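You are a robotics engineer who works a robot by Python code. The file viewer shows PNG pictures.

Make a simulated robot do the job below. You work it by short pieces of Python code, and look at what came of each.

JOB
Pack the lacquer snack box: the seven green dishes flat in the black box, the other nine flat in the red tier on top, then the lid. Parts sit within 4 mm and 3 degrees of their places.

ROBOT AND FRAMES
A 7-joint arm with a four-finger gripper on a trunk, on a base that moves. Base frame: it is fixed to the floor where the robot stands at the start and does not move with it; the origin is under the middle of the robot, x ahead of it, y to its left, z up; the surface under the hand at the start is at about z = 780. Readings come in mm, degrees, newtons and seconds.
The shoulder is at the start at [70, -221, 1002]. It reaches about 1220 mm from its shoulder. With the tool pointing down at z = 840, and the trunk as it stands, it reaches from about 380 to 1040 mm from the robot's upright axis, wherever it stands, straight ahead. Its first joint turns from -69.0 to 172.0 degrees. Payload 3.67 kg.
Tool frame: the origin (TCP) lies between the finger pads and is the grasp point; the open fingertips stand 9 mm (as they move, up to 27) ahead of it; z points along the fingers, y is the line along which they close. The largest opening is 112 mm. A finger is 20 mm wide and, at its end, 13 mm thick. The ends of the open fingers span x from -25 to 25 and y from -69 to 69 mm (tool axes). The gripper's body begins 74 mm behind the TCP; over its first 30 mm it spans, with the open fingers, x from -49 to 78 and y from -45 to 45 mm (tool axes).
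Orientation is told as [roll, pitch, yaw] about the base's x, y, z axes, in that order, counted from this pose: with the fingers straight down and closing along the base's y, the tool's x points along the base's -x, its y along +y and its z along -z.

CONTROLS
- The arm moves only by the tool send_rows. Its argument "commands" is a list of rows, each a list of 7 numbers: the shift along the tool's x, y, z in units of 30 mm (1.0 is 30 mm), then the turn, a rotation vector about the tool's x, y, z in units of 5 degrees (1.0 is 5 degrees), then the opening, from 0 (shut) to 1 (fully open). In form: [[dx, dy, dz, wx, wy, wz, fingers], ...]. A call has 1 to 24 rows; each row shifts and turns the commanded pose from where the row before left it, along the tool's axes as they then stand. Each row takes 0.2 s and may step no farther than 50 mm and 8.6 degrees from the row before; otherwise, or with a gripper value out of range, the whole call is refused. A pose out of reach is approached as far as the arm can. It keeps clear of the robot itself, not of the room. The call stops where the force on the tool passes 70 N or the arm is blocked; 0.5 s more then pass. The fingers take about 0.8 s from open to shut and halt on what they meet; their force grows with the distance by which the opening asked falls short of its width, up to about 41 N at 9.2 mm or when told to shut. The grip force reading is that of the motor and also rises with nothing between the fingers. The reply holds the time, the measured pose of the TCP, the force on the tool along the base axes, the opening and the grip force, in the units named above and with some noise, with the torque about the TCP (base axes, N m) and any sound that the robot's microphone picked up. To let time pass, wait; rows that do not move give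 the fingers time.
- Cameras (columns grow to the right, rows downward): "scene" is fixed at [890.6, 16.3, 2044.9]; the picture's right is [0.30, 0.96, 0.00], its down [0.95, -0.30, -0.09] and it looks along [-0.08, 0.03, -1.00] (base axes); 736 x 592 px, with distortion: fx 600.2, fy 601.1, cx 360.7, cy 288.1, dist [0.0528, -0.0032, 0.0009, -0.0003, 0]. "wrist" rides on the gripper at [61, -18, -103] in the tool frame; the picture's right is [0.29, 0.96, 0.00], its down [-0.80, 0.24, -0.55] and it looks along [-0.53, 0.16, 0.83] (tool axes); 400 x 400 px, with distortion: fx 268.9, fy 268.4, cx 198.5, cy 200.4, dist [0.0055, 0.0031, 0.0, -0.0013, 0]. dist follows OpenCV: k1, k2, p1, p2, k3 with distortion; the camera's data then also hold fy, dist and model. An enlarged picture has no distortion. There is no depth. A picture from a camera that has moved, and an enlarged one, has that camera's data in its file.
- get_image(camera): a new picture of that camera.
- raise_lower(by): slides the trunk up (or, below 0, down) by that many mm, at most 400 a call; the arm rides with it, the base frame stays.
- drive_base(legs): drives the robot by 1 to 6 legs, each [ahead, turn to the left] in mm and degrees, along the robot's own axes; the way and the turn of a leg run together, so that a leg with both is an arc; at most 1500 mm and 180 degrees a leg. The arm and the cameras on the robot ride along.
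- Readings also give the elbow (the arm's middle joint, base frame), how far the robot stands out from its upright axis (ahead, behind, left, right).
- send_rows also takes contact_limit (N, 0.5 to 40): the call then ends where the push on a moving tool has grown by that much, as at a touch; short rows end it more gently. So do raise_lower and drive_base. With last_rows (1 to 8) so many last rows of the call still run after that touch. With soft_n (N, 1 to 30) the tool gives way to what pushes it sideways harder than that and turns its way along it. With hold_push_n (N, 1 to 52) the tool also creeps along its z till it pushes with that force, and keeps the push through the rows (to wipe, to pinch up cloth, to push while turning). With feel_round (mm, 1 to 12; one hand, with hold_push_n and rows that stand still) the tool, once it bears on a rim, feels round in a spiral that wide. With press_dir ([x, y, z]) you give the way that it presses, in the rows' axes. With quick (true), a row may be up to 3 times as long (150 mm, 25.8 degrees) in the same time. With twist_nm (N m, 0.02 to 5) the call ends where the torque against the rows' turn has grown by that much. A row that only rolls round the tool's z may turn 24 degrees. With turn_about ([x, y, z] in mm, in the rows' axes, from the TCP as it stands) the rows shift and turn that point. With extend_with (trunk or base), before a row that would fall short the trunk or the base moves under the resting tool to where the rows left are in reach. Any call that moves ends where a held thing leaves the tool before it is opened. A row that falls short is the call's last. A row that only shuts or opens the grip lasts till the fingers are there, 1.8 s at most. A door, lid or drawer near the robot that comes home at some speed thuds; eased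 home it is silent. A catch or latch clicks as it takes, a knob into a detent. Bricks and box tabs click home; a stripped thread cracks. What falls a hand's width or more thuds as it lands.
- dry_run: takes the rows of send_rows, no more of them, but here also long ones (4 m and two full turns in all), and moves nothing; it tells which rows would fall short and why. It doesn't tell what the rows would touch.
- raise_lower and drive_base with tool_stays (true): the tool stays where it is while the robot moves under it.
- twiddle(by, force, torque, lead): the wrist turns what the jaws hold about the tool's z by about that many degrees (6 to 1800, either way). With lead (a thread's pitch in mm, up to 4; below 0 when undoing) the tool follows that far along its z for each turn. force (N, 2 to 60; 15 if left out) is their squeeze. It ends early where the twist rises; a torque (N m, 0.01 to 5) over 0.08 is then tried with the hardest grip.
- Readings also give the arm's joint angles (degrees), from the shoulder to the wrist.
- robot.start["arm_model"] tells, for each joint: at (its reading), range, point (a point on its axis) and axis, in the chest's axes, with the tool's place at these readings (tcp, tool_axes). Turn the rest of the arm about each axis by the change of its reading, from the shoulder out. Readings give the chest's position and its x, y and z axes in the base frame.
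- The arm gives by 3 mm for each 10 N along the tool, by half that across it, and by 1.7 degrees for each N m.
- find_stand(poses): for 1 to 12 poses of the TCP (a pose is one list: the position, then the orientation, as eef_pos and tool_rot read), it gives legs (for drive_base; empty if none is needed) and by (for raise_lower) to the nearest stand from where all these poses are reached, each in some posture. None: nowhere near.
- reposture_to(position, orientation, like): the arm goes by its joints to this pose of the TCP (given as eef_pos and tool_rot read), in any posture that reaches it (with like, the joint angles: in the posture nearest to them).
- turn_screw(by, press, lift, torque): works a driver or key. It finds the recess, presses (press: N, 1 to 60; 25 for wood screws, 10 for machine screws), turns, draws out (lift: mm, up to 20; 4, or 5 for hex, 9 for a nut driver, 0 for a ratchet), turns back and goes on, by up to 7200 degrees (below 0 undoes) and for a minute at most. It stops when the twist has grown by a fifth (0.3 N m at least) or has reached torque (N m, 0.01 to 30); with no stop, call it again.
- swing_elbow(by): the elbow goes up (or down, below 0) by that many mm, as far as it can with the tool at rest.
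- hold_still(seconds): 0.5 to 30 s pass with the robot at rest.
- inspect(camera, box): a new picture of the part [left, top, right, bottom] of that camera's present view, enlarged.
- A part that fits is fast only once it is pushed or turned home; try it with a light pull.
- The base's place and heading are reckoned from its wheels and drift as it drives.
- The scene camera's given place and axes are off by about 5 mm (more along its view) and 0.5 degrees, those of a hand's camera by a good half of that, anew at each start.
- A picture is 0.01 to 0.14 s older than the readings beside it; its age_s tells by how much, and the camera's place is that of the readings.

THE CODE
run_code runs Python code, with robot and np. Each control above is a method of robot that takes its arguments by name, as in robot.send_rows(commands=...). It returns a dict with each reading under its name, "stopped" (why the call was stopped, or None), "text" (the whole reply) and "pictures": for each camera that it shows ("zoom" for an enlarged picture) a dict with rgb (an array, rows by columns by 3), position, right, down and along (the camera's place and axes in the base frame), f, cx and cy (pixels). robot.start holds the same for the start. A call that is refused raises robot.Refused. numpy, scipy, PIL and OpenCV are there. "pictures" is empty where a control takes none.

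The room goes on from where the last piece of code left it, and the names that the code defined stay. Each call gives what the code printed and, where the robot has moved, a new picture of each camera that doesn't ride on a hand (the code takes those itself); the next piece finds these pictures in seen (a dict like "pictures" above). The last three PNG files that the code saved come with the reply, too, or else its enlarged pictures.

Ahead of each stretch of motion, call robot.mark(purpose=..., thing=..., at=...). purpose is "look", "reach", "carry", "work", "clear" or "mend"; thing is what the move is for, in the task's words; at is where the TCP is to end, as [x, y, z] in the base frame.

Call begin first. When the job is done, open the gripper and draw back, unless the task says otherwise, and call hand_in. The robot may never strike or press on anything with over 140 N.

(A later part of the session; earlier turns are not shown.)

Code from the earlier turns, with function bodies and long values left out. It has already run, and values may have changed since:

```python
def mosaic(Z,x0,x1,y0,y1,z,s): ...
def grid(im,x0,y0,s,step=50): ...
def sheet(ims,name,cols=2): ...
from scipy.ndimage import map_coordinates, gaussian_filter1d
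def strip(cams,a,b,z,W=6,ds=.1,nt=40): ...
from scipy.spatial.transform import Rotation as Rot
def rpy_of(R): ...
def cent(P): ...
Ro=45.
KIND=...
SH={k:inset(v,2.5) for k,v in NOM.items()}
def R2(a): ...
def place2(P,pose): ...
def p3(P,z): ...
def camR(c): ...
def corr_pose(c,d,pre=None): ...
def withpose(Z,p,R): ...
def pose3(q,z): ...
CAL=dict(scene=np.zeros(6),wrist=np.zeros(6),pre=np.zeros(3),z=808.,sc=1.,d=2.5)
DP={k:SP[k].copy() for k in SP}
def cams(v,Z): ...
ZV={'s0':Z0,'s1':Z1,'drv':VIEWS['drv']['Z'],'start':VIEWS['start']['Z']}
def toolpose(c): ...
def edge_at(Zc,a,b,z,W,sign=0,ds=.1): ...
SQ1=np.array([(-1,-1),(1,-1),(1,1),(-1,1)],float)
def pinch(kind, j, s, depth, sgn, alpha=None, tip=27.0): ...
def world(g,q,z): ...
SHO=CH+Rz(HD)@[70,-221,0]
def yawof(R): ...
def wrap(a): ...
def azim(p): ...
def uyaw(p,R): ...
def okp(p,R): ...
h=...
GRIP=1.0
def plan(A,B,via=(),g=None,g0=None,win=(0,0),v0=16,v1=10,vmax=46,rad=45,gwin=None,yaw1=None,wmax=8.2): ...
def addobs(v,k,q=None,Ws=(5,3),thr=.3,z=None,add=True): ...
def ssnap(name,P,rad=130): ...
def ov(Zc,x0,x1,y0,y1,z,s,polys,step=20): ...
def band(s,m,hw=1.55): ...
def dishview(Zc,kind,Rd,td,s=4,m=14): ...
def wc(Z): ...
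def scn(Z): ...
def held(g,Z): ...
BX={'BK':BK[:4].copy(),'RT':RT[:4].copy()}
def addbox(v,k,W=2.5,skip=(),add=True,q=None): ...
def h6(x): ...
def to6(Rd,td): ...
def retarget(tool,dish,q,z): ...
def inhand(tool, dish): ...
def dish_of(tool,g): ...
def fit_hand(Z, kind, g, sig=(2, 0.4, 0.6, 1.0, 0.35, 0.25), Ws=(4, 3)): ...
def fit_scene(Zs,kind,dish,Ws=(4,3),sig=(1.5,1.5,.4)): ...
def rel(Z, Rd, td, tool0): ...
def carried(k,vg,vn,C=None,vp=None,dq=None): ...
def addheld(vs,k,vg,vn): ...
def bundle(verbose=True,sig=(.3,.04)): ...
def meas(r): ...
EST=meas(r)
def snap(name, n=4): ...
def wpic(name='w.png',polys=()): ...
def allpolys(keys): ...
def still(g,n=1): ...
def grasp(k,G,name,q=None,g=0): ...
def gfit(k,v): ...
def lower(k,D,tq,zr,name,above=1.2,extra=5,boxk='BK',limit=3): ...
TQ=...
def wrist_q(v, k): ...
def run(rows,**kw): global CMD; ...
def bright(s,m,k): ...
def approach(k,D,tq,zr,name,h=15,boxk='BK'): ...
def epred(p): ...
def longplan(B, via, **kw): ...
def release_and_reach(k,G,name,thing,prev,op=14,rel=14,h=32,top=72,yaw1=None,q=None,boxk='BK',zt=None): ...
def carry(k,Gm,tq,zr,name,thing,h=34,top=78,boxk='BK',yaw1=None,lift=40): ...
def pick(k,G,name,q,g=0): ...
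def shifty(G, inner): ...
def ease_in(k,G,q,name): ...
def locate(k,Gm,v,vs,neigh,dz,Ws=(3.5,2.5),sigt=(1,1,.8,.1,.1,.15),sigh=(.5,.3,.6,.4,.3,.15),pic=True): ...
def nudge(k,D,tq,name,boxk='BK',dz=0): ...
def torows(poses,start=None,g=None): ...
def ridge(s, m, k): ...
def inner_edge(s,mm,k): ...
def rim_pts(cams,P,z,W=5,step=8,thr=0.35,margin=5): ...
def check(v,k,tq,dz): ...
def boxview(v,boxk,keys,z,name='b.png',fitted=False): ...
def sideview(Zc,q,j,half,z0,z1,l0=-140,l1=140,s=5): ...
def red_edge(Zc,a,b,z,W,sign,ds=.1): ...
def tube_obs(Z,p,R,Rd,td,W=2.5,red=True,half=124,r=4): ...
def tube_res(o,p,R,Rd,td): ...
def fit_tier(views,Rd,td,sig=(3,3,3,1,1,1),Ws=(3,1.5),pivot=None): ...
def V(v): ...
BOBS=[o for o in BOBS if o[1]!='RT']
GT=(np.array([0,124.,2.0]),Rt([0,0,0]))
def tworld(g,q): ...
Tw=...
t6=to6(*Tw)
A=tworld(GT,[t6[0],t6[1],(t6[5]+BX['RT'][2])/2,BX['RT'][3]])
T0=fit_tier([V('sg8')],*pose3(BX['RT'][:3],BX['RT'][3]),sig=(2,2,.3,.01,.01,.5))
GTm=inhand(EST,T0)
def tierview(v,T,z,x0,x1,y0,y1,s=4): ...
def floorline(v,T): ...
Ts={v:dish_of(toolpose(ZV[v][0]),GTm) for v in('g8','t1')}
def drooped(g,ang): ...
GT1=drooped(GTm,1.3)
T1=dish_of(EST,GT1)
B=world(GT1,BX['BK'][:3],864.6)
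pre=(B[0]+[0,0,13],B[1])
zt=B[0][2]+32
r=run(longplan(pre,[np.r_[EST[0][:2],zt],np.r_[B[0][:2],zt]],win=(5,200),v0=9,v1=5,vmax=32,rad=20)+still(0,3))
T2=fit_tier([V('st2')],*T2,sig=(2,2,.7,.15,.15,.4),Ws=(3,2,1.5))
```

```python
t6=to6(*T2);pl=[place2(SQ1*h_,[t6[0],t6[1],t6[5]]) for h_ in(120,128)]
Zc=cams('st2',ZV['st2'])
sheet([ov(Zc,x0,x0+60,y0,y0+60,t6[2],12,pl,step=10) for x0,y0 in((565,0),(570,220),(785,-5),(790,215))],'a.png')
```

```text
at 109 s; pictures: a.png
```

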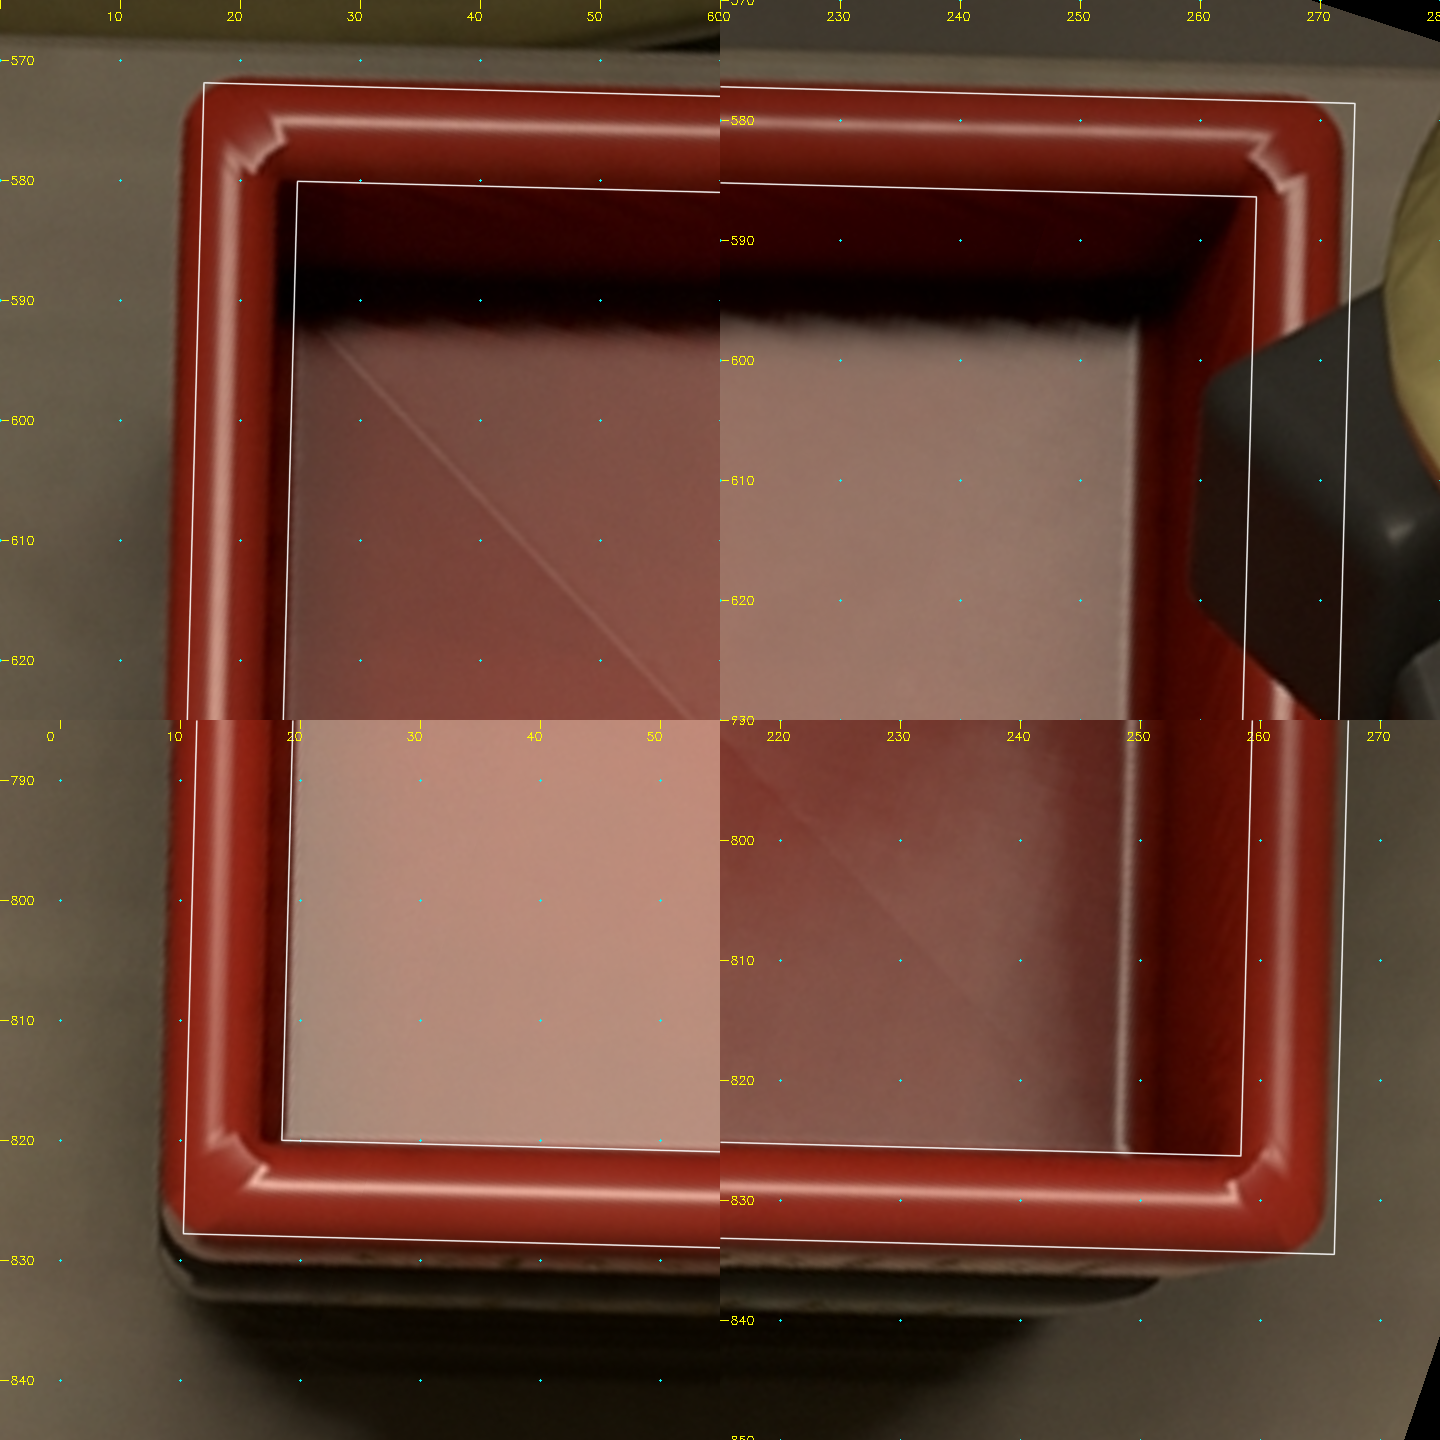

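```python
def tube_obs(Z,p,R,Rd,td,W=2.5,red=True,half=124,r=4):
    Zc=withpose(Z,Rd.T@(p-td),Rd.T@R);pc=Zc[0]['position'];P=SQ1*half;out=[]
    for j in range(4):
        a,b=P[j],P[(j+1)%4];t=(b-a)/(2*half);n=np.array([t[1],-t[0]]);tan=(a-pc[:2])@n/pc[2];sg=1 if tan>-.02 else -1
        if -.04<tan<=-.02 or abs(tan)>2.2:continue
        off=sg*r*np.hypot(1,tan)
        for l in np.arange(12,2*half-24,14):
            e=(red_edge if red else edge_at)(Zc,a+t*l+n*off,a+t*(l+14)+n*off,0,W*np.hypot(1,tan),sg)
            if e and e[1]>.25:
                X=np.r_[a+t*(l+7)+n*(off+e[0]),0]-pc;out.append((j,sg,*(X/np.linalg.norm(X))@(Rd.T@R)))
    return np.array(out).reshape(-1,5)
T2=fit_tier([V('st2')],*dish_of(EST,GT1),sig=(2,2,.7,.05,.05,.4),Ws=(3,2,1.5))
g_=inhand(EST,T2);B=retarget(EST,T2,BX['BK'][:3],868.8)
rows=plan(EST,B,via=[B[0]+[0,0,4]],win=(0,3),v0=4,v1=3,vmax=5,rad=2)+[[*(B[1].T@[0,0,-.8]/30),0,0,0,0]]*10
r=run(rows,contact_limit=4);print(len(rows))
snap('t3');ssnap('st3',BX['BK'],185)
T3=dish_of(EST,g_);print(to6(*T3).round(2),floorline('t3',dish_of(EST,GTm))[:2])
T3=fit_tier([V('st3')],*T3,sig=(2,2,.7,.15,.15,.4),Ws=(3,2,1.5));print(BX['BK'])
```

```text
[(0, 16, [0.02, 0.11, 0.13]), (1, 16, [0.06, 0.12, 0.14]), (2, 8, [0.34, 0.44, 0.54]), (3, 16, [0.09, 0.1, 0.13])]
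  tier [703.3  139.78 879.29   0.07   0.06  -1.53]
{'stopped': "stopped in row 13: the force on the tool changed by as much as was asked; the commanded pose now lies on the row's line, as far along as the tool got", 'time': 111.9, 'eef_pos': [708.0, 264.9, 860.2], 'tool_rot': [-1.5, 0.1, -1.5], 'force': [0.8, -0.6, -2.0], 'torque': [0.57, 0.16, -0.02], 'width': 8.0, 'grip_force': 40.6, 'joint angles': [153.8, -11.8, -6.1, 119.4, 20.0, -37.8, 24.1]}
  tool [708.37 265.11 860.97] [-1.59 -0.04 -1.44]
  innov [ 0.26 -1.4   0.74] [-0.16  0.08  0.14] EST [708.06 265.67 860.58] [-1.47 -0.01 -1.54] []
  meas-chain [ 4.09  0.2   0.   -0.14  0.13 -0.05]
13
[704.47 139.72 861.71  -0.08   0.04  -1.53] [(15, np.float64(119.6), 88), (25, np.float64(119.9), 100)]
    [(0, 16, [0.01, 0.09, 0.11]), (1, 16, [-0.06, -0.02, -0.01]), (2, 9, [0.06, 0.27, 0.34]), (3, 16, [-0.07, -0.04, 0.02])]
  tier [704.6  139.96 862.1   -0.02  -0.03  -1.54]
[704.17898107 140.4592368   -1.59982446 820.79905673]
at 112 s; pictures: scene, 1284_zoom.png, 1285_zoom.png, 1286_zoom.png
```

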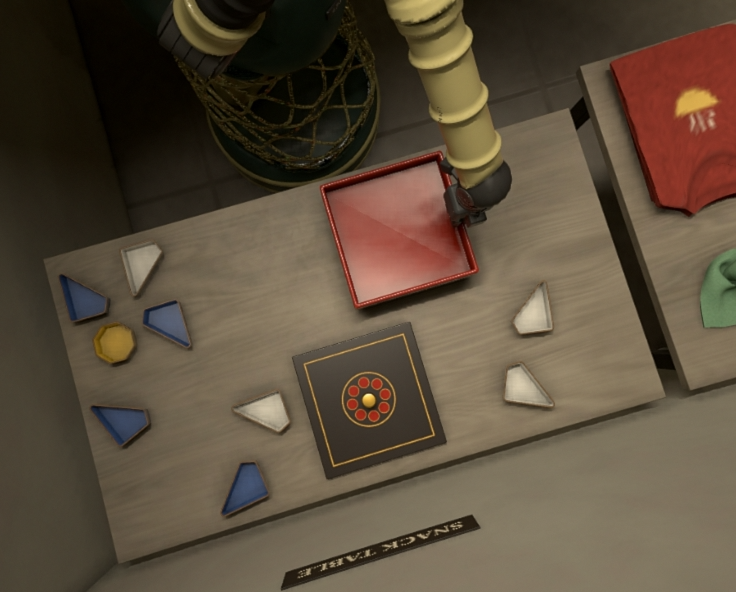

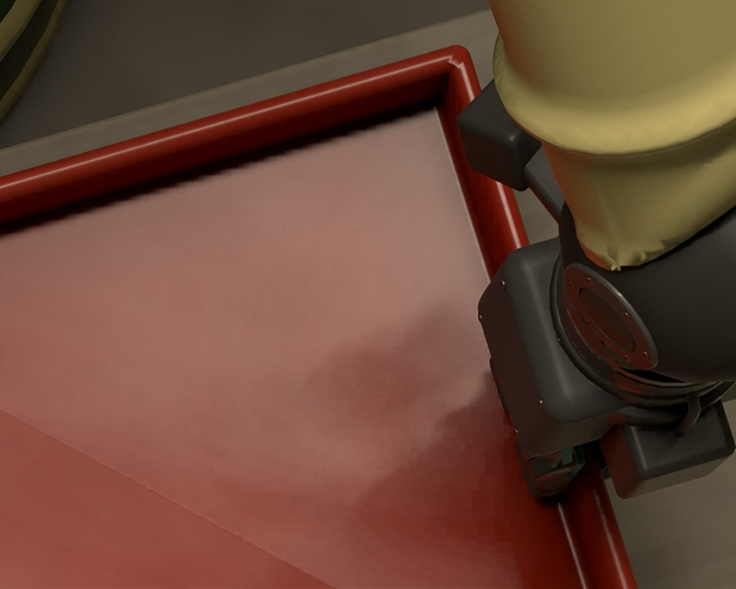

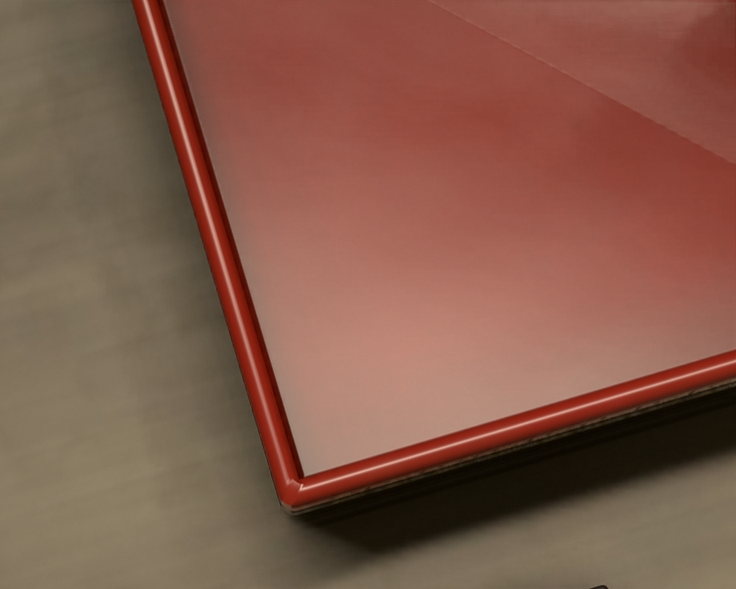

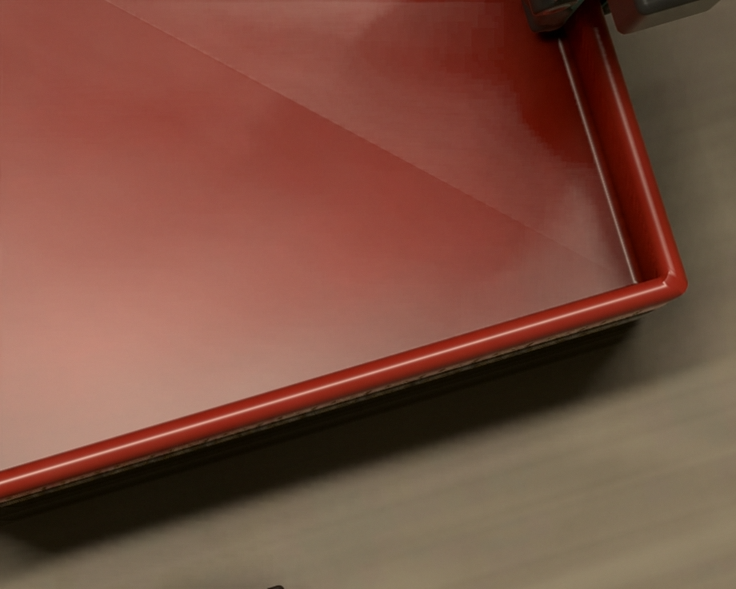

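```python
BX['TT']=np.array([704.5,140.0,-1.55,861.0])
RAW={'B':np.array([(120,-120),(120,0),(Ro,0),(h,-h)]) if False else None}
hh_=Ro/np.sqrt(2)
RAW={'B':np.array([(120,-120),(120,0),(Ro,0),(hh_,-hh_)]),'W':np.array([(120,120),(hh_,hh_),(Ro,0),(120,0)])}
def qslot(i,box=None):
    box=BX['TT'] if box is None else box;K='BW'[i%2];a=90*(i//2)
    return np.r_[place2(cent(RAW[K])@R2(a).T,box[:3]),box[2]+a]
# side, distance along it, direction of the neighbouring slot
QG={'B':[(3,42,-1),(1,-32,+1)],'W':[(0,-42,+1),(2,32,-1)]}
def pdist(P,Q):
    def d(A,B):
        a=B;t=np.roll(B,-1,0)-B;u_=np.clip(((A[:,None]-a)*t).sum(-1)/(t*t).sum(-1),0,1);return np.linalg.norm(A[:,None]-a-u_[...,None]*t,axis=-1).min()
    return min(d(P,Q),d(Q,P))
REST=['B1','B2','B3','B4','W1','W2','W3','W4']
OPT={}
for d in REST:
    K=KIND[d]
    for j,s,nb in QG[K]:
        for sg in(1,-1):
            g=pinch(K,j,s,11,sg);A=world(g,DP[d],CAL['z']);tip=A[0]+27*A[1][:,2];n=A[1][:,1]*sg
            F=np.array([tip+A[1][:,0]*x+n*y for x,y in((-25,2),(25,2),(25,24),(-25,24))])[:,:2]
            block={o for o in REST+['OC'] if o!=d and pdist(F,place2(SH[KIND[o]],DP[o]))<3}
            if not okp(*A):continue
            for i in range(8):
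                if 'BW'[i%2]!=K:continue
                B=world(g,qslot(i),853)
                if okp(*B) and np.linalg.norm((B[0]-222*B[1][:,2]-SHO)[:2])>392: OPT.setdefault(d,[]).append((i,(j,s,sg),(i+nb)%8,A,B,block))
def cost(A,B):
    dy=abs(uyaw(*A)-uyaw(*B));return max(np.linalg.norm(A[0][:2]-B[0][:2])/45+4,dy/8+2)+.02*dy+.03*max(0,abs(wrap(yawof(B[1])-azim(B[0])))-110)
PC={}
beam=[(0,EST,frozenset(),frozenset(),[])]
for step in range(8):
    nx={}
    for c,P,ds,ss,hist in beam:
        for d in REST:
            if d in ds:continue
            for oi,o in enumerate(OPT[d]):
                i,gp,nb,A,B,block=o
                if i in ss or (nb in ss and step<7) or (block-ds):continue
                key=(hist[-1][0],hist[-1][2],d,oi) if hist else (d,oi)
                if key not in PC:PC[key]=cost(P,A)+cost(A,B)
                k2=(ds|{d},ss|{i},d,oi);c2=c+PC[key]
                if k2 not in nx or nx[k2][0]>c2: nx[k2]=(c2,B,ds|{d},ss|{i},hist+[(d,o,oi)])
    # the free slots must stay in one run, so that each keeps a free side
    ok=lambda ss:sum((i in ss)!=((i+1)%8 in ss) for i in range(8))<=2
    beam=sorted([b for b in nx.values() if ok(b[3])],key=lambda b:b[0])[:1500]
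for b in beam[:3]:
    print(round(b[0],1))
    for d,o,_ in b[4]: print('  ',d,'slot',o[0],o[1],o[3][0].round(),round(uyaw(*o[3])),'->',o[4][0].round(),round(uyaw(*o[4])),round(np.linalg.norm((o[3][0]-222*o[3][1][:,2]-SHO)[:2])),round(np.linalg.norm((o[4][0]-222*o[4][1][:,2]-SHO)[:2])))
```

```text
249.3
   W2 slot 5 (2, 32, 1) [ 972. -185.  821.] 2 -> [626. 142. 869.] -2 692 440
   B1 slot 4 (3, 42, 1) [ 615. -494.  821.] 44 -> [643. 204. 869.] -47 486 505
   B3 slot 6 (1, -32, 1) [ 932. -487.  821.] -68 -> [702.  61. 869.] -92 780 481
   W1 slot 7 (0, -42, 1) [ 620. -363.  821.] -47 -> [765.  76. 869.] -47 438 545
   B4 slot 0 (1, -32, 1) [1088. -269.  821.] 6 -> [783. 138. 869.] -2 815 570
   W4 slot 1 (0, -42, 1) [1074.  316.  821.] 19 -> [769. 201. 869.] 43 899 566
   W3 slot 3 (2, 32, -1) [989. 344. 821.] 79 -> [707. 219. 869.] 88 859 557
   B2 slot 2 (1, -32, 1) [ 691. -371.  821.] 90 -> [707. 219. 869.] 88 466 504
249.7
   W2 slot 5 (2, 32, 1) [ 972. -185.  821.] 2 -> [626. 142. 869.] -2 692 440
   B1 slot 4 (3, 42, 1) [ 615. -494.  821.] 44 -> [643. 204. 869.] -47 486 505
   B3 slot 6 (1, -32, 1) [ 932. -487.  821.] -68 -> [702.  61. 869.] -92 780 481
   W1 slot 7 (0, -42, 1) [ 620. -363.  821.] -47 -> [765.  76. 869.] -47 438 545
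   B4 slot 0 (1, -32, 1) [1088. -269.  821.] 6 -> [783. 138. 869.] -2 815 570
   W4 slot 1 (0, -42, 1) [1074.  316.  821.] 19 -> [769. 201. 869.] 43 899 566
   B2 slot 2 (1, -32, 1) [ 691. -371.  821.] 90 -> [707. 219. 869.] 88 466 504
   W3 slot 3 (0, -42, 1) [924. 341. 821.] 124 -> [644. 204. 869.] 133 744 438
250.1
   W2 slot 5 (2, 32, 1) [ 972. -185.  821.] 2 -> [626. 142. 869.] -2 692 440
   B1 slot 4 (3, 42, 1) [ 615. -494.  821.] 44 -> [643. 204. 869.] -47 486 505
   B3 slot 6 (1, -32, 1) [ 932. -487.  821.] -68 -> [702.  61. 869.] -92 780 481
   W1 slot 7 (0, -42, 1) [ 620. -363.  821.] -47 -> [765.  76. 869.] -47 438 545
   B4 slot 0 (1, -32, 1) [1088. -269.  821.] 6 -> [783. 138. 869.] -2 815 570
   W4 slot 1 (0, -42, 1) [1074.  316.  821.] 19 -> [769. 201. 869.] 43 899 566
   W3 slot 3 (2, 32, -1) [989. 344. 821.] 79 -> [707. 219. 869.] 88 859 557
   B2 slot 2 (3, 42, -1) [ 753. -388.  821.] 45 -> [769. 201. 869.] 43 588 580
at 112 s; pictures: none, as the robot has not moved
```

```python
SEQ=[(d,o[0],(o[1][0],34*np.sign(o[1][1]) if abs(o[1][1])==32 else o[1][1],o[1][2])) for d,o,_ in beam[0][4]]
for d,i,_ in SEQ: TQ[d]=(lambda i=i:qslot(i))
def clearpt(P,zt,rad=235):
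    # point on the way between the stack and P where the full height is needed
    c=BX['TT'][:2];d=P[:2]-c;L=np.abs(R2(-BX['TT'][2])@d).max()
    return None if L<rad+70 else np.r_[c+d*rad/L,zt]
def go_pick(k,G,name,thing,prev,op=14,rel=14,h=28,zt=928,q=None,slow=True):
    A=world(G,DP[k] if q is None else q,CAL['z']);pre=(A[0]-A[1][:,2]*h,A[1])
    up=EST[0]-EST[1][:,2]*(zt-EST[0][2])/abs(EST[1][2,2])
    d=A[0][:2]-up[:2];c=BX['TT'][:2]
    ts=np.linspace(0,1,200);out=[t for t in ts if np.abs(up[:2]+d*t-c).max()>205];t0=out[0] if out else 1
    if (1-t0)*np.linalg.norm(d)>90: via=[up,np.r_[up[:2]+d*t0,zt],A[0]-A[1][:,2]*(h+38)]
    else: via=[up,A[0]-A[1][:,2]*(zt-A[0][2])/abs(A[1][2,2])]
    robot.mark(purpose='clear',thing=prev,at=up.round().tolist())
    if rel: r=run(still(rel/112))
    robot.mark(purpose='reach',thing=thing,at=A[0].round().tolist())
    r=run(longplan(pre,via,g=op/112,win=(35,35),v0=7,v1=8,rad=40)+still(op/112,2))
    print('  short of aim',(EST[0]-pre[0]).round(1))
    snap(name);ssnap('s'+name,BX['TT'],185)
    q=wrist_q(name,k)
    wpic('w.png',allpolys([k]))
    return q
k,i,gp=SEQ[0];G=pinch(KIND[k],gp[0],gp[1],11,gp[2])
q=go_pick(k,G,'a12','white dish','red tier',rel=20,zt=935)
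T4=fit_tier([V('sa12')],*pose3(BX['TT'][:3],BX['TT'][3]),sig=(2,2,3,.3,.3,.4),Ws=(3,2,1.5))
T4=fit_tier([V('sa12')],*pose3(BX['TT'][:3],BX['TT'][3]),sig=(2,2,3,.01,.01,.4),Ws=(3,2,1.5))
t6=to6(*T4);pl=[place2(SQ1*h_,[t6[0],t6[1],t6[5]]) for h_ in(120,128)]
sheet([ov(cams('sa12',ZV['sa12']),x0,x0+60,y0,y0+60,t6[2],9,pl,step=10) for x0,y0 in((565,0),(570,220),(785,-5),(790,215))],'a.png')
```

```text
{'stopped': None, 'time': 112.5, 'eef_pos': [708.1, 265.0, 859.9], 'tool_rot': [-1.4, 0.1, -1.5], 'force': [0.0, 0.3, -0.8], 'torque': [-0.03, 0.02, -0.01], 'width': 19.7, 'grip_force': 0.1, 'joint angles': [153.8, -11.7, -6.1, 119.4, 20.0, -37.7, 24.0]}
  tool [708.4  265.24 860.64] [-1.52  0.   -1.44]
  innov [ 0.19 -0.55 -0.31] [0.01 0.06 0.07] EST [708.14 265.43 860.45] [-1.47  0.02 -1.51] []
  meas-chain [ 4.16  0.31 -0.31 -0.06  0.15 -0.05]
{'stopped': None, 'time': 116.4, 'eef_pos': [969.9, -181.8, 847.8], 'tool_rot': [-8.6, 0.0, 2.4], 'force': [0.0, -0.3, -0.2], 'torque': [0.0, 0.01, 0.03], 'width': 14.0, 'grip_force': 0.1, 'joint angles': [149.5, 21.5, -39.5, 101.1, -6.0, -41.5, -2.6]}
  tool [ 969.28 -183.5   849.44] [-8.66  0.16  2.22]
  innov [-0.19 -1.71 -0.5 ] [0.08 0.04 0.13] EST [ 969.61 -182.45  848.68] [-8.64  0.07  2.29] []
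  meas-chain [ 3.15 -1.51 -0.69  0.02  0.16  0.05]
  short of aim [-0.3 -1.3 -0.1]
  wrist sees W2 [0.06 0.18 0.13] [11  0  4 11] 0.11
    [(0, 16, [-0.02, 0.07, 0.12]), (1, 16, [-0.08, -0.04, -0.01]), (2, 16, [0.04, 0.05, 0.07]), (3, 16, [-0.1, -0.05, 0.02])]
  tier [704.5  139.97 863.26   0.12  -0.28  -1.61]
    [(0, 16, [0.07, 0.14, 0.18]), (1, 16, [-0.12, -0.11, -0.09]), (2, 16, [0.08, 0.13, 0.14]), (3, 16, [-0.16, -0.12, -0.07])]
  tier [704.51 140.04 862.94   0.    -0.    -1.58]
at 116 s; pictures: scene, w.png, a.png
```

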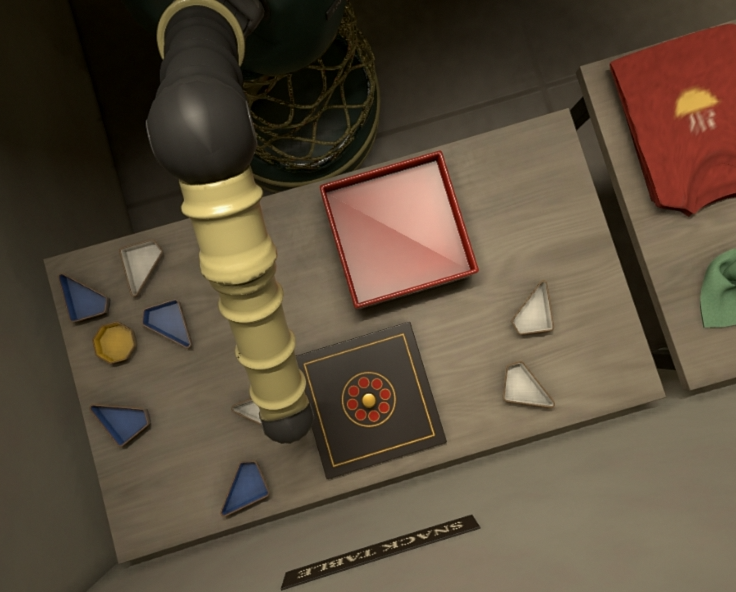

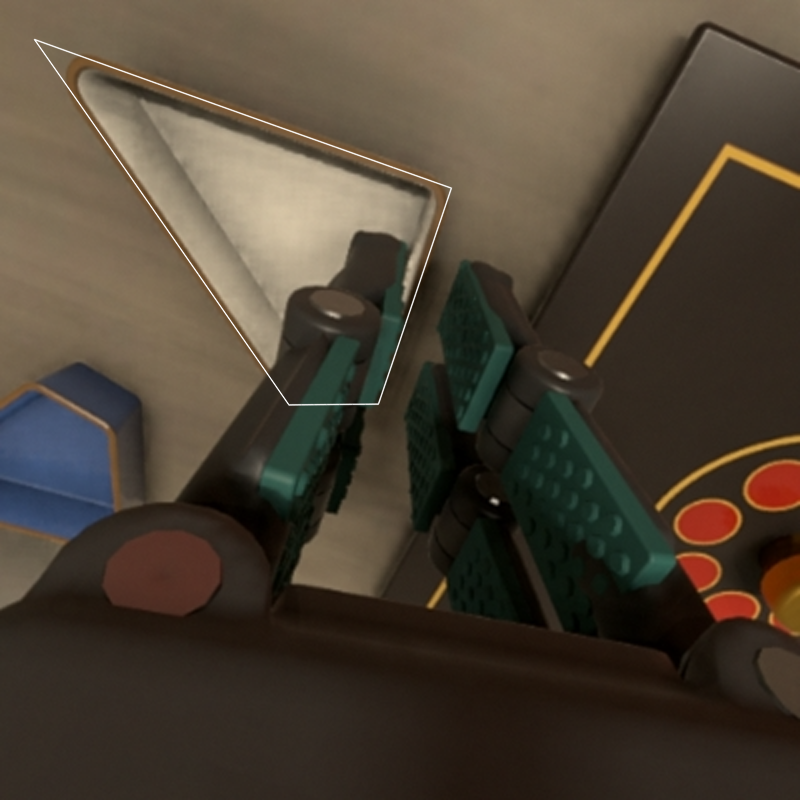

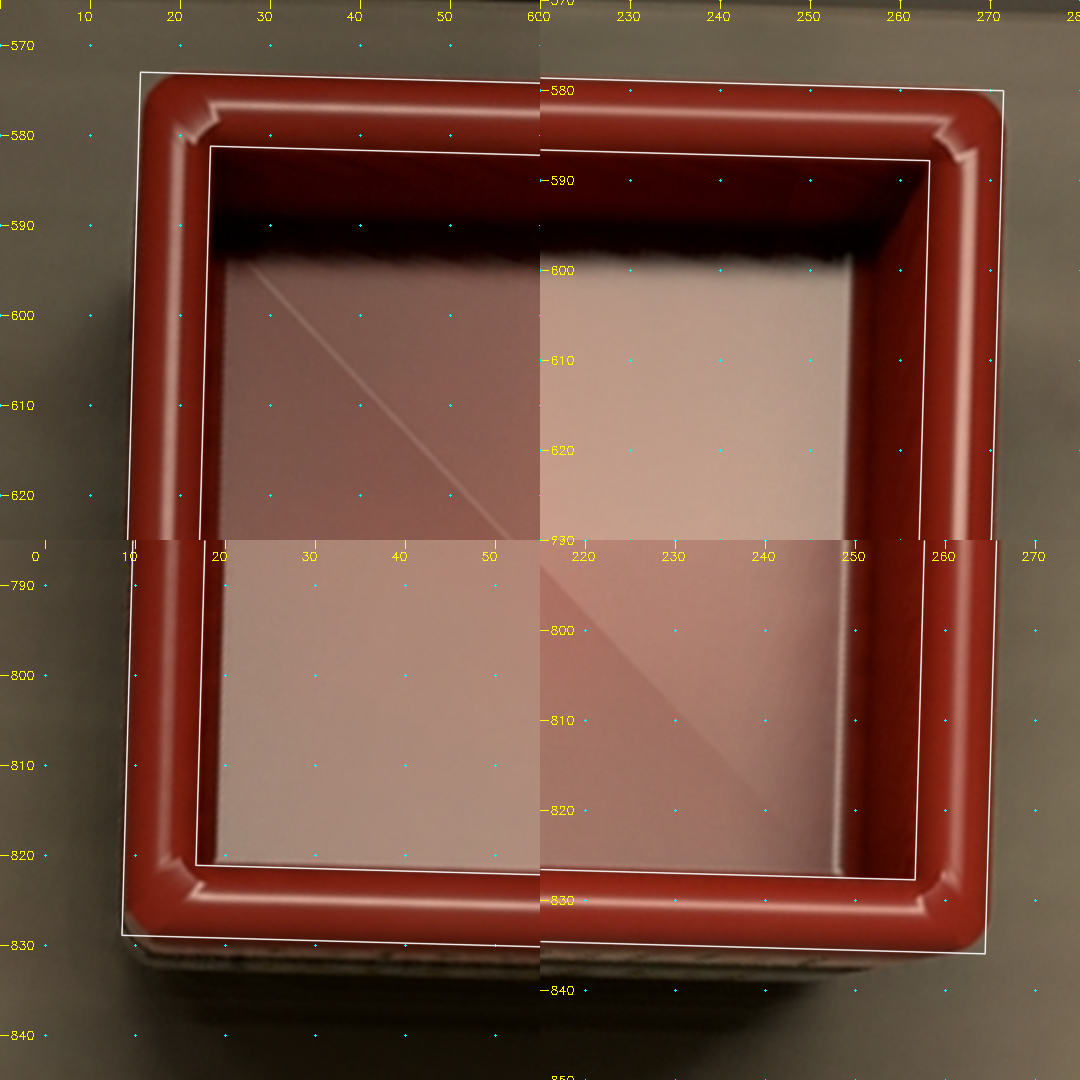

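```python
T4=fit_tier([V('sa12')],*pose3(BX['TT'][:3],860.5),sig=(2,2,.01,.01,.01,.4),Ws=(2,1.5));t6=to6(*T4);BX['TT']=np.array([t6[0],t6[1],t6[5],t6[2]])
BOBS.append(('sa12','TT',tube_obs(*V('sa12'),*T4,W=1.5)))
DZT=47.5
def bring(k,Gm,tq,name,thing,h=34,zt_clear=908,yaw1=None):
    zr=CAL['z']+DZT;B=world(Gm,tq,zr);pre=(B[0]+[0,0,h],B[1]);zt=B[0][2]+max(zt_clear-zr,h+22)
    robot.mark(purpose='carry',thing=thing,at=B[0].round().tolist())
    a=EST[0];d=B[0][:2]-a[:2];c=BX['TT'][:2];ts=np.linspace(0,1,200);t0=[t for t in ts if np.abs(a[:2]+d*t-c).max()<270][0]
    if t0*np.linalg.norm(d)>70: via=[a+[0,0,72],np.r_[a[:2]+d*t0,zt],np.r_[B[0][:2],zt]]
    else: via=[np.r_[a[:2],zt],np.r_[B[0][:2],zt]]
    r=run(longplan(pre,via,win=(42,35),v0=12,v1=7,rad=42,yaw1=yaw1)+still(GRIP,2))
    snap(name);ssnap('s'+name,BX['TT'],185)
    return r
addobs('a12','W2')
r,Gm=pick(k,G,'g9',q);assert 2<r['width']<5
tq=TQ[k]();bring(k,Gm,tq,'q1','white dish')
D=locate(k,Gm,'q1','sq1',[],DZT);print(tq)
Tw=fit_tier([(ZV['q1'],*corr_pose(ZV['q1'][0],CAL['wrist']))],*pose3(BX['TT'][:3],BX['TT'][3]),sig=(1,1,2,.01,.01,.15),Ws=(3,2))
wpic('w.png',[p3(place2(SQ1*124,BX['TT']),BX['TT'][3])])
```

```text
[(0, 16, [0.13, 0.21, 0.24]), (1, 16, [0.11, 0.14, 0.16]), (2, 16, [0.53, 0.58, 0.61]), (3, 16, [0.11, 0.14, 0.19])]
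  tier [704.13 140.12 860.5    0.     0.    -1.59]
a12 W2 [ 966.34 -228.51 -177.81] d [0.05 0.17 0.13] n [11  0  4 11] e 0.11
{'stopped': None, 'time': 118.0, 'eef_pos': [970.7, -184.8, 821.4], 'tool_rot': [-8.5, 0.1, 1.8], 'force': [-0.9, 0.9, 1.3], 'torque': [0.01, 0.0, -0.02], 'width': 3.3, 'grip_force': 37.8, 'joint angles': [147.5, 22.8, -39.0, 101.2, -5.7, -39.2, -2.2]}
  tool [ 969.74 -184.88  821.56] [-8.55  0.15  1.78]
  innov [0.2  0.32 0.39] [ 0.17  0.13 -0.41] EST [ 970.13 -184.98  821.31] [-8.61  0.07  1.98] []
  meas-chain [ 3.3  -0.98 -0.24  0.17  0.28 -0.39]
g9 W2g [ 966.11 -227.28 -177.86] d [0. 0. 0.] n [10  0  1 11] e 0.04
   moved by [-0.17  1.4   0.08]
   grip vs plan [-0.26 -1.07 -0.06] [-0.09  0.09  0.15]
sg9 W2g [ 966.17 -227.46 -178.35] d [ 0.06 -0.18 -0.5 ] n [8 0 0 5] e 0.03
{'stopped': None, 'time': 121.8, 'eef_pos': [621.3, 141.6, 903.7], 'tool_rot': [-8.6, 0.2, -1.6], 'force': [0.2, 0.3, -0.9], 'torque': [0.02, 0.0, -0.04], 'width': 3.3, 'grip_force': 37.9, 'joint angles': [167.1, -13.4, -7.9, 134.8, 12.4, -39.6, 25.2]}
  tool [622.6  141.59 903.01] [-8.71  0.1  -1.61]
  innov [-1.95  0.73 -1.3 ] [-0.19 -0.13  0.11] EST [622.2  141.5  903.53] [-8.62  0.18 -1.63] []
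  meas-chain [ 2.71  0.68  0.15 -0.1   0.09 -0.09]
  tool corr [-0.17 -1.11  0.22 -0.01  0.02 -0.1 ] hand [-0.17 -0.19  0.32 -0.02  0.23  0.09]
     held [(0, 17, 0.04), (2, 3, 0.86), (3, 18, 0.01)]     scene [(0, 16, -0.05), (1, 3, -0.47), (2, 2, 0.09), (3, 14, -0.08)]
  dish [615.35  98.21 887.46   0.01   0.34 178.31]
[616.95662384  99.27921263 178.41171587]
    [(0, 11, [-0.04, -0.01, 0.03]), (2, 4, [-0.02, -0.0, 0.01]), (3, 3, [-0.06, -0.02, 0.0])]
  tier [704.43 140.36 859.34   0.     0.    -1.57]
at 122 s; pictures: scene, a.png, w.png
```

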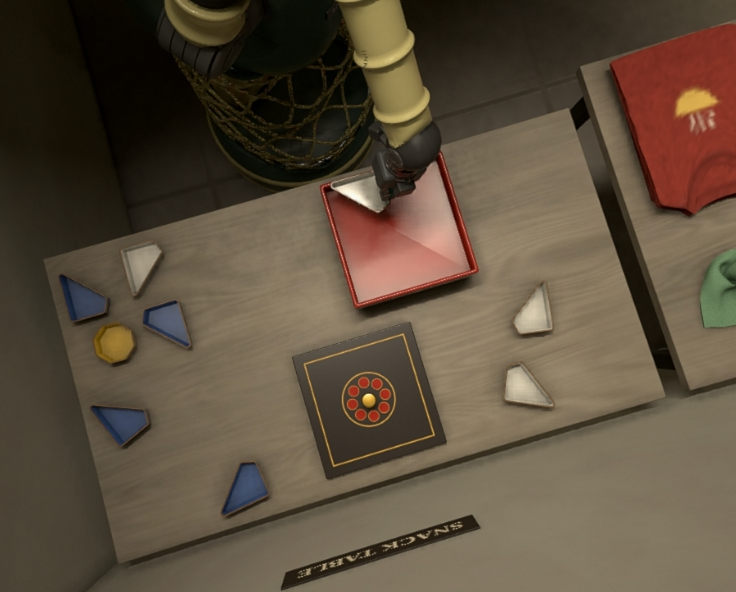

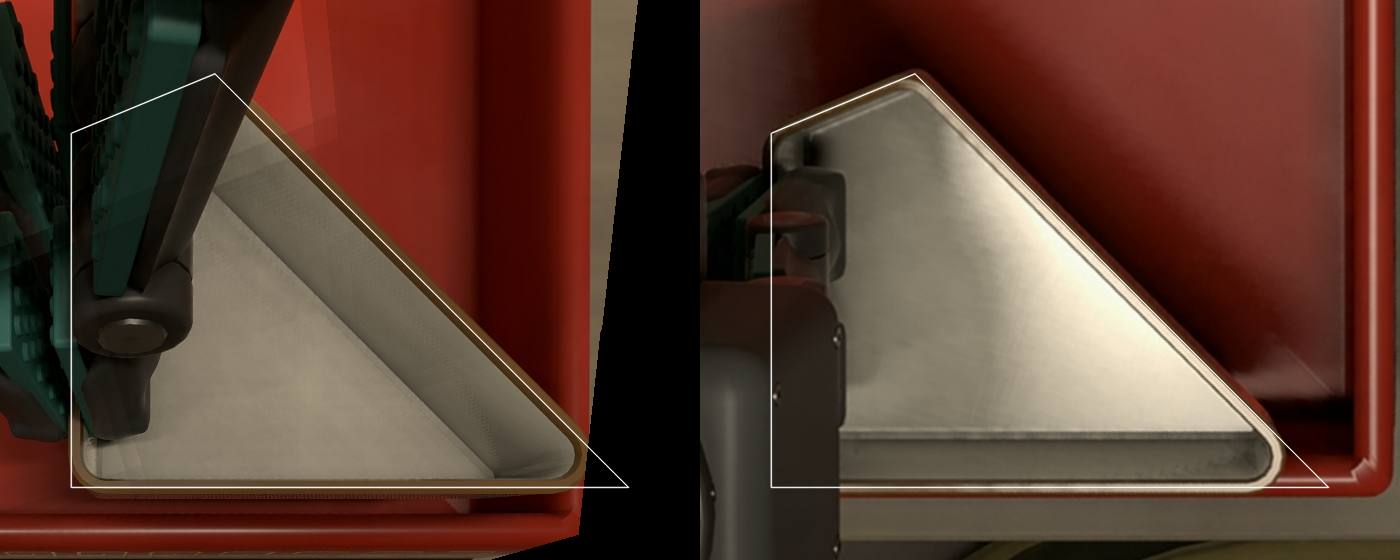

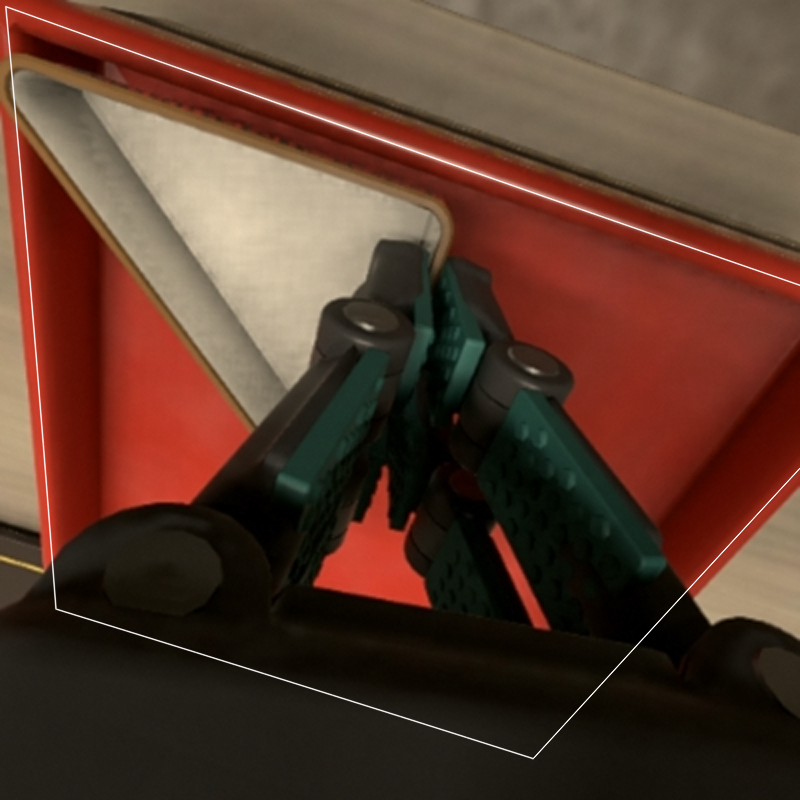

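```python
BOBS=[o for o in BOBS if o[1]!='TT']
BX['TT']=np.array([704.0,140.42,-1.585,859.6]);DZT=46.8
def lower2(k,Gm,D,tq,name,neigh,above=1.6,extra=7,limit=3,bias=(0,0,0)):
    zr=CAL['z']+DZT;cur=EST;B=retarget(cur,D,tq+bias,zr+above);g=inhand(cur,D);hh=cur[0][2]-B[0][2]
    rows=plan(cur,B,via=[B[0]+[0,0,hh*.68]],win=(0,hh*.6),v0=7,v1=3,vmax=9,rad=5)
    rows+=[[*(B[1].T@[0,0,-.8]/30),0,0,0,GRIP]]*extra
    r=run(rows,contact_limit=limit);print('  rows',len(rows),'of them slow',extra)
    snap(name);ssnap('s'+name,BX['TT'],185)
    D=locate(k,Gm,name,'s'+name,neigh,DZT,Ws=(3,2.3));print('  off by',(to6(*D)[[0,1,2,5]]-[tq[0],tq[1],zr,wrap(tq[2])]).round(2))
    return D
tq=TQ[k]()
D=lower2(k,Gm,D,tq,'q2',[],above=2.5,extra=8)
```

```text
{'stopped': "stopped in row 7: the force on the tool changed by as much as was asked; the commanded pose now lies on the row's line, as far along as the tool got", 'time': 124.0, 'eef_pos': [624.9, 141.8, 871.1], 'tool_rot': [-8.9, -0.4, -1.6], 'force': [0.5, 0.0, -0.8], 'torque': [0.05, 0.02, -0.01], 'width': 3.3, 'grip_force': 37.5, 'joint angles': [163.4, -13.0, -7.6, 135.5, 13.1, -34.9, 25.3]}
  tool [624.62 141.11 871.98] [-8.75 -0.35 -1.68]
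  innov [ 1.25 -1.42  7.27] [-0.21 -0.2  -0.12] EST [624.22 142.07 871.54] [-8.73 -0.28 -1.59] []
  meas-chain [ 4.14 -0.88  0.   -0.27 -0.09 -0.23]
  rows 13 of them slow 8
  tool corr [ 0.77  0.11  0.01 -0.    0.01 -0.06] hand [-0.25 -0.11  0.26 -0.05  0.12  0.  ]
     held [(0, 17, 0.01), (2, 2, 0.57), (3, 8, -0.03)]     scene [(0, 16, -0.42), (1, 3, -0.64), (2, 3, 0.05), (3, 14, -0.09)]
  dish [618.64 100.03 855.32  -0.08  -0.21 178.5 ]
  off by [1.81 0.46 3.25 0.08]
at 124 s; pictures: scene, a.png
```

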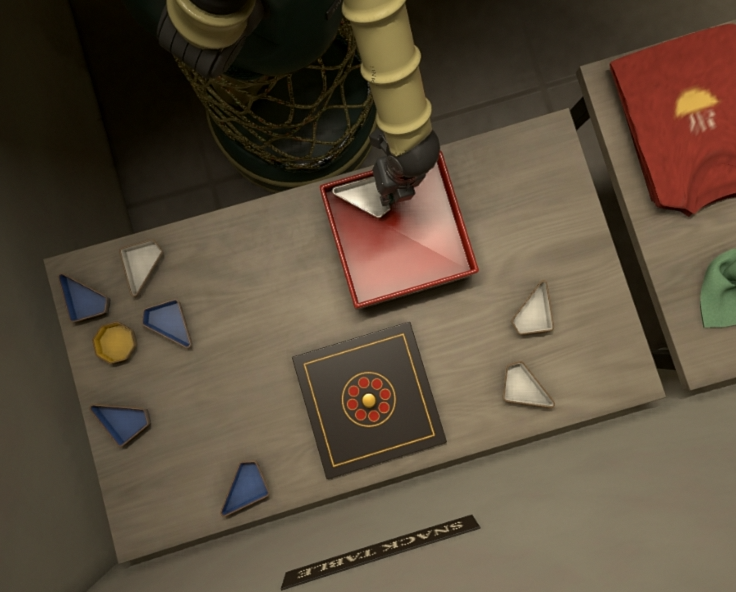

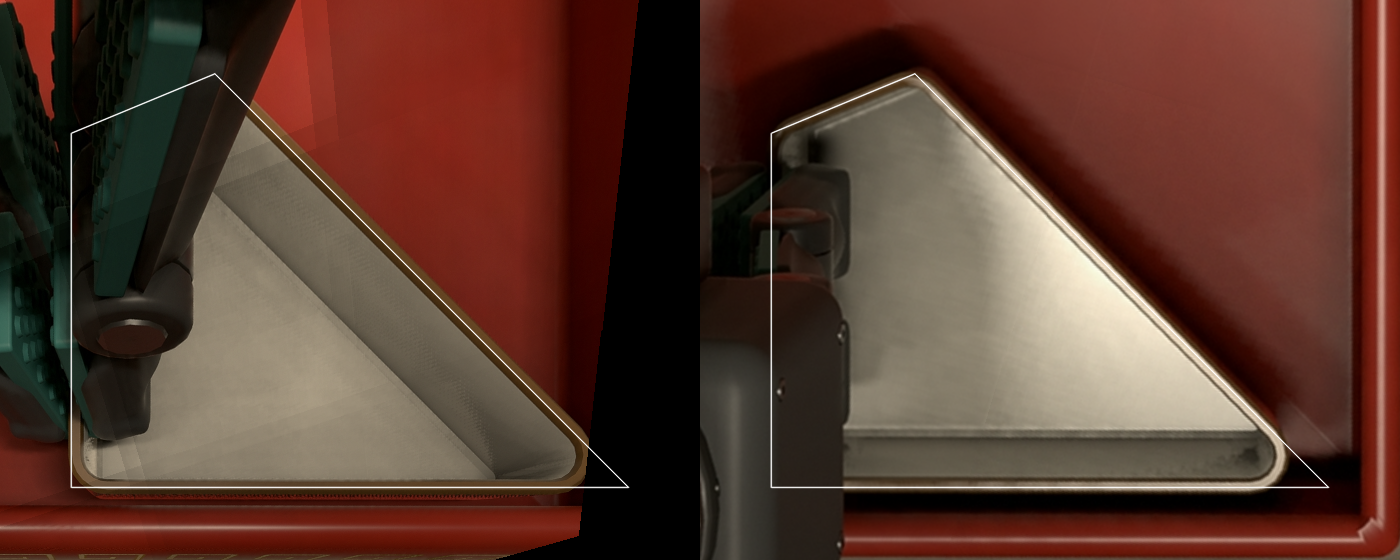

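```python
DZT=48.5
def nudge2(k,Gm,d,name,neigh,tq):
    r=run([[*(EST[1].T@np.array(d,float)/30),0,0,0,GRIP]]+still(GRIP))
    snap(name);ssnap('s'+name,BX['TT'],185)
    D=locate(k,Gm,name,'s'+name,neigh,DZT,Ws=(3,2.3));print('  off by',(to6(*D)[[0,1,2,5]]-[tq[0],tq[1],CAL['z']+DZT,wrap(tq[2])]).round(2));return D
D=nudge2(k,Gm,[-1.3,-.4,-.3],'q3',[],tq)
Tw=fit_tier([(ZV['q3'],*corr_pose(ZV['q3'][0],CAL['wrist']))],*pose3(BX['TT'][:3],BX['TT'][3]),sig=(1,1,2,.01,.01,.15),Ws=(3,2))
```

```text
{'stopped': None, 'time': 124.6, 'eef_pos': [623.3, 141.9, 871.5], 'tool_rot': [-8.9, -0.4, -1.6], 'force': [-0.1, -0.5, -1.3], 'torque': [0.04, -0.05, 0.02], 'width': 3.3, 'grip_force': 37.7, 'joint angles': [163.5, -13.1, -7.5, 135.8, 13.1, -34.8, 25.3]}
  tool [623.14 141.92 871.8 ] [-8.61 -0.36 -1.63]
  innov [0.3  0.24 0.41] [-0.03 -0.1  -0.03] EST [623.05 141.78 871.43] [-8.74 -0.33 -1.6 ] []
  meas-chain [ 3.9  -0.02  0.41 -0.2  -0.1  -0.21]
  tool corr [ 0.08 -0.06  0.1  -0.    0.02 -0.08] hand [-0.06 -0.17  0.14 -0.01  0.12  0.04]
     held [(0, 15, 0.03), (2, 2, 0.57), (3, 7, -0.01)]     scene [(0, 16, 0.0), (1, 3, -0.54), (2, 3, 0.23), (3, 14, -0.04)]
  dish [616.56  99.54 855.45  -0.14  -0.26 178.43]
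  off by [-0.27 -0.03  1.68  0.01]
    [(3, 8, [-0.13, -0.01, 0.2])]
  tier [703.84 140.42 859.49   0.    -0.    -1.59]
at 125 s; pictures: scene, a.png
```

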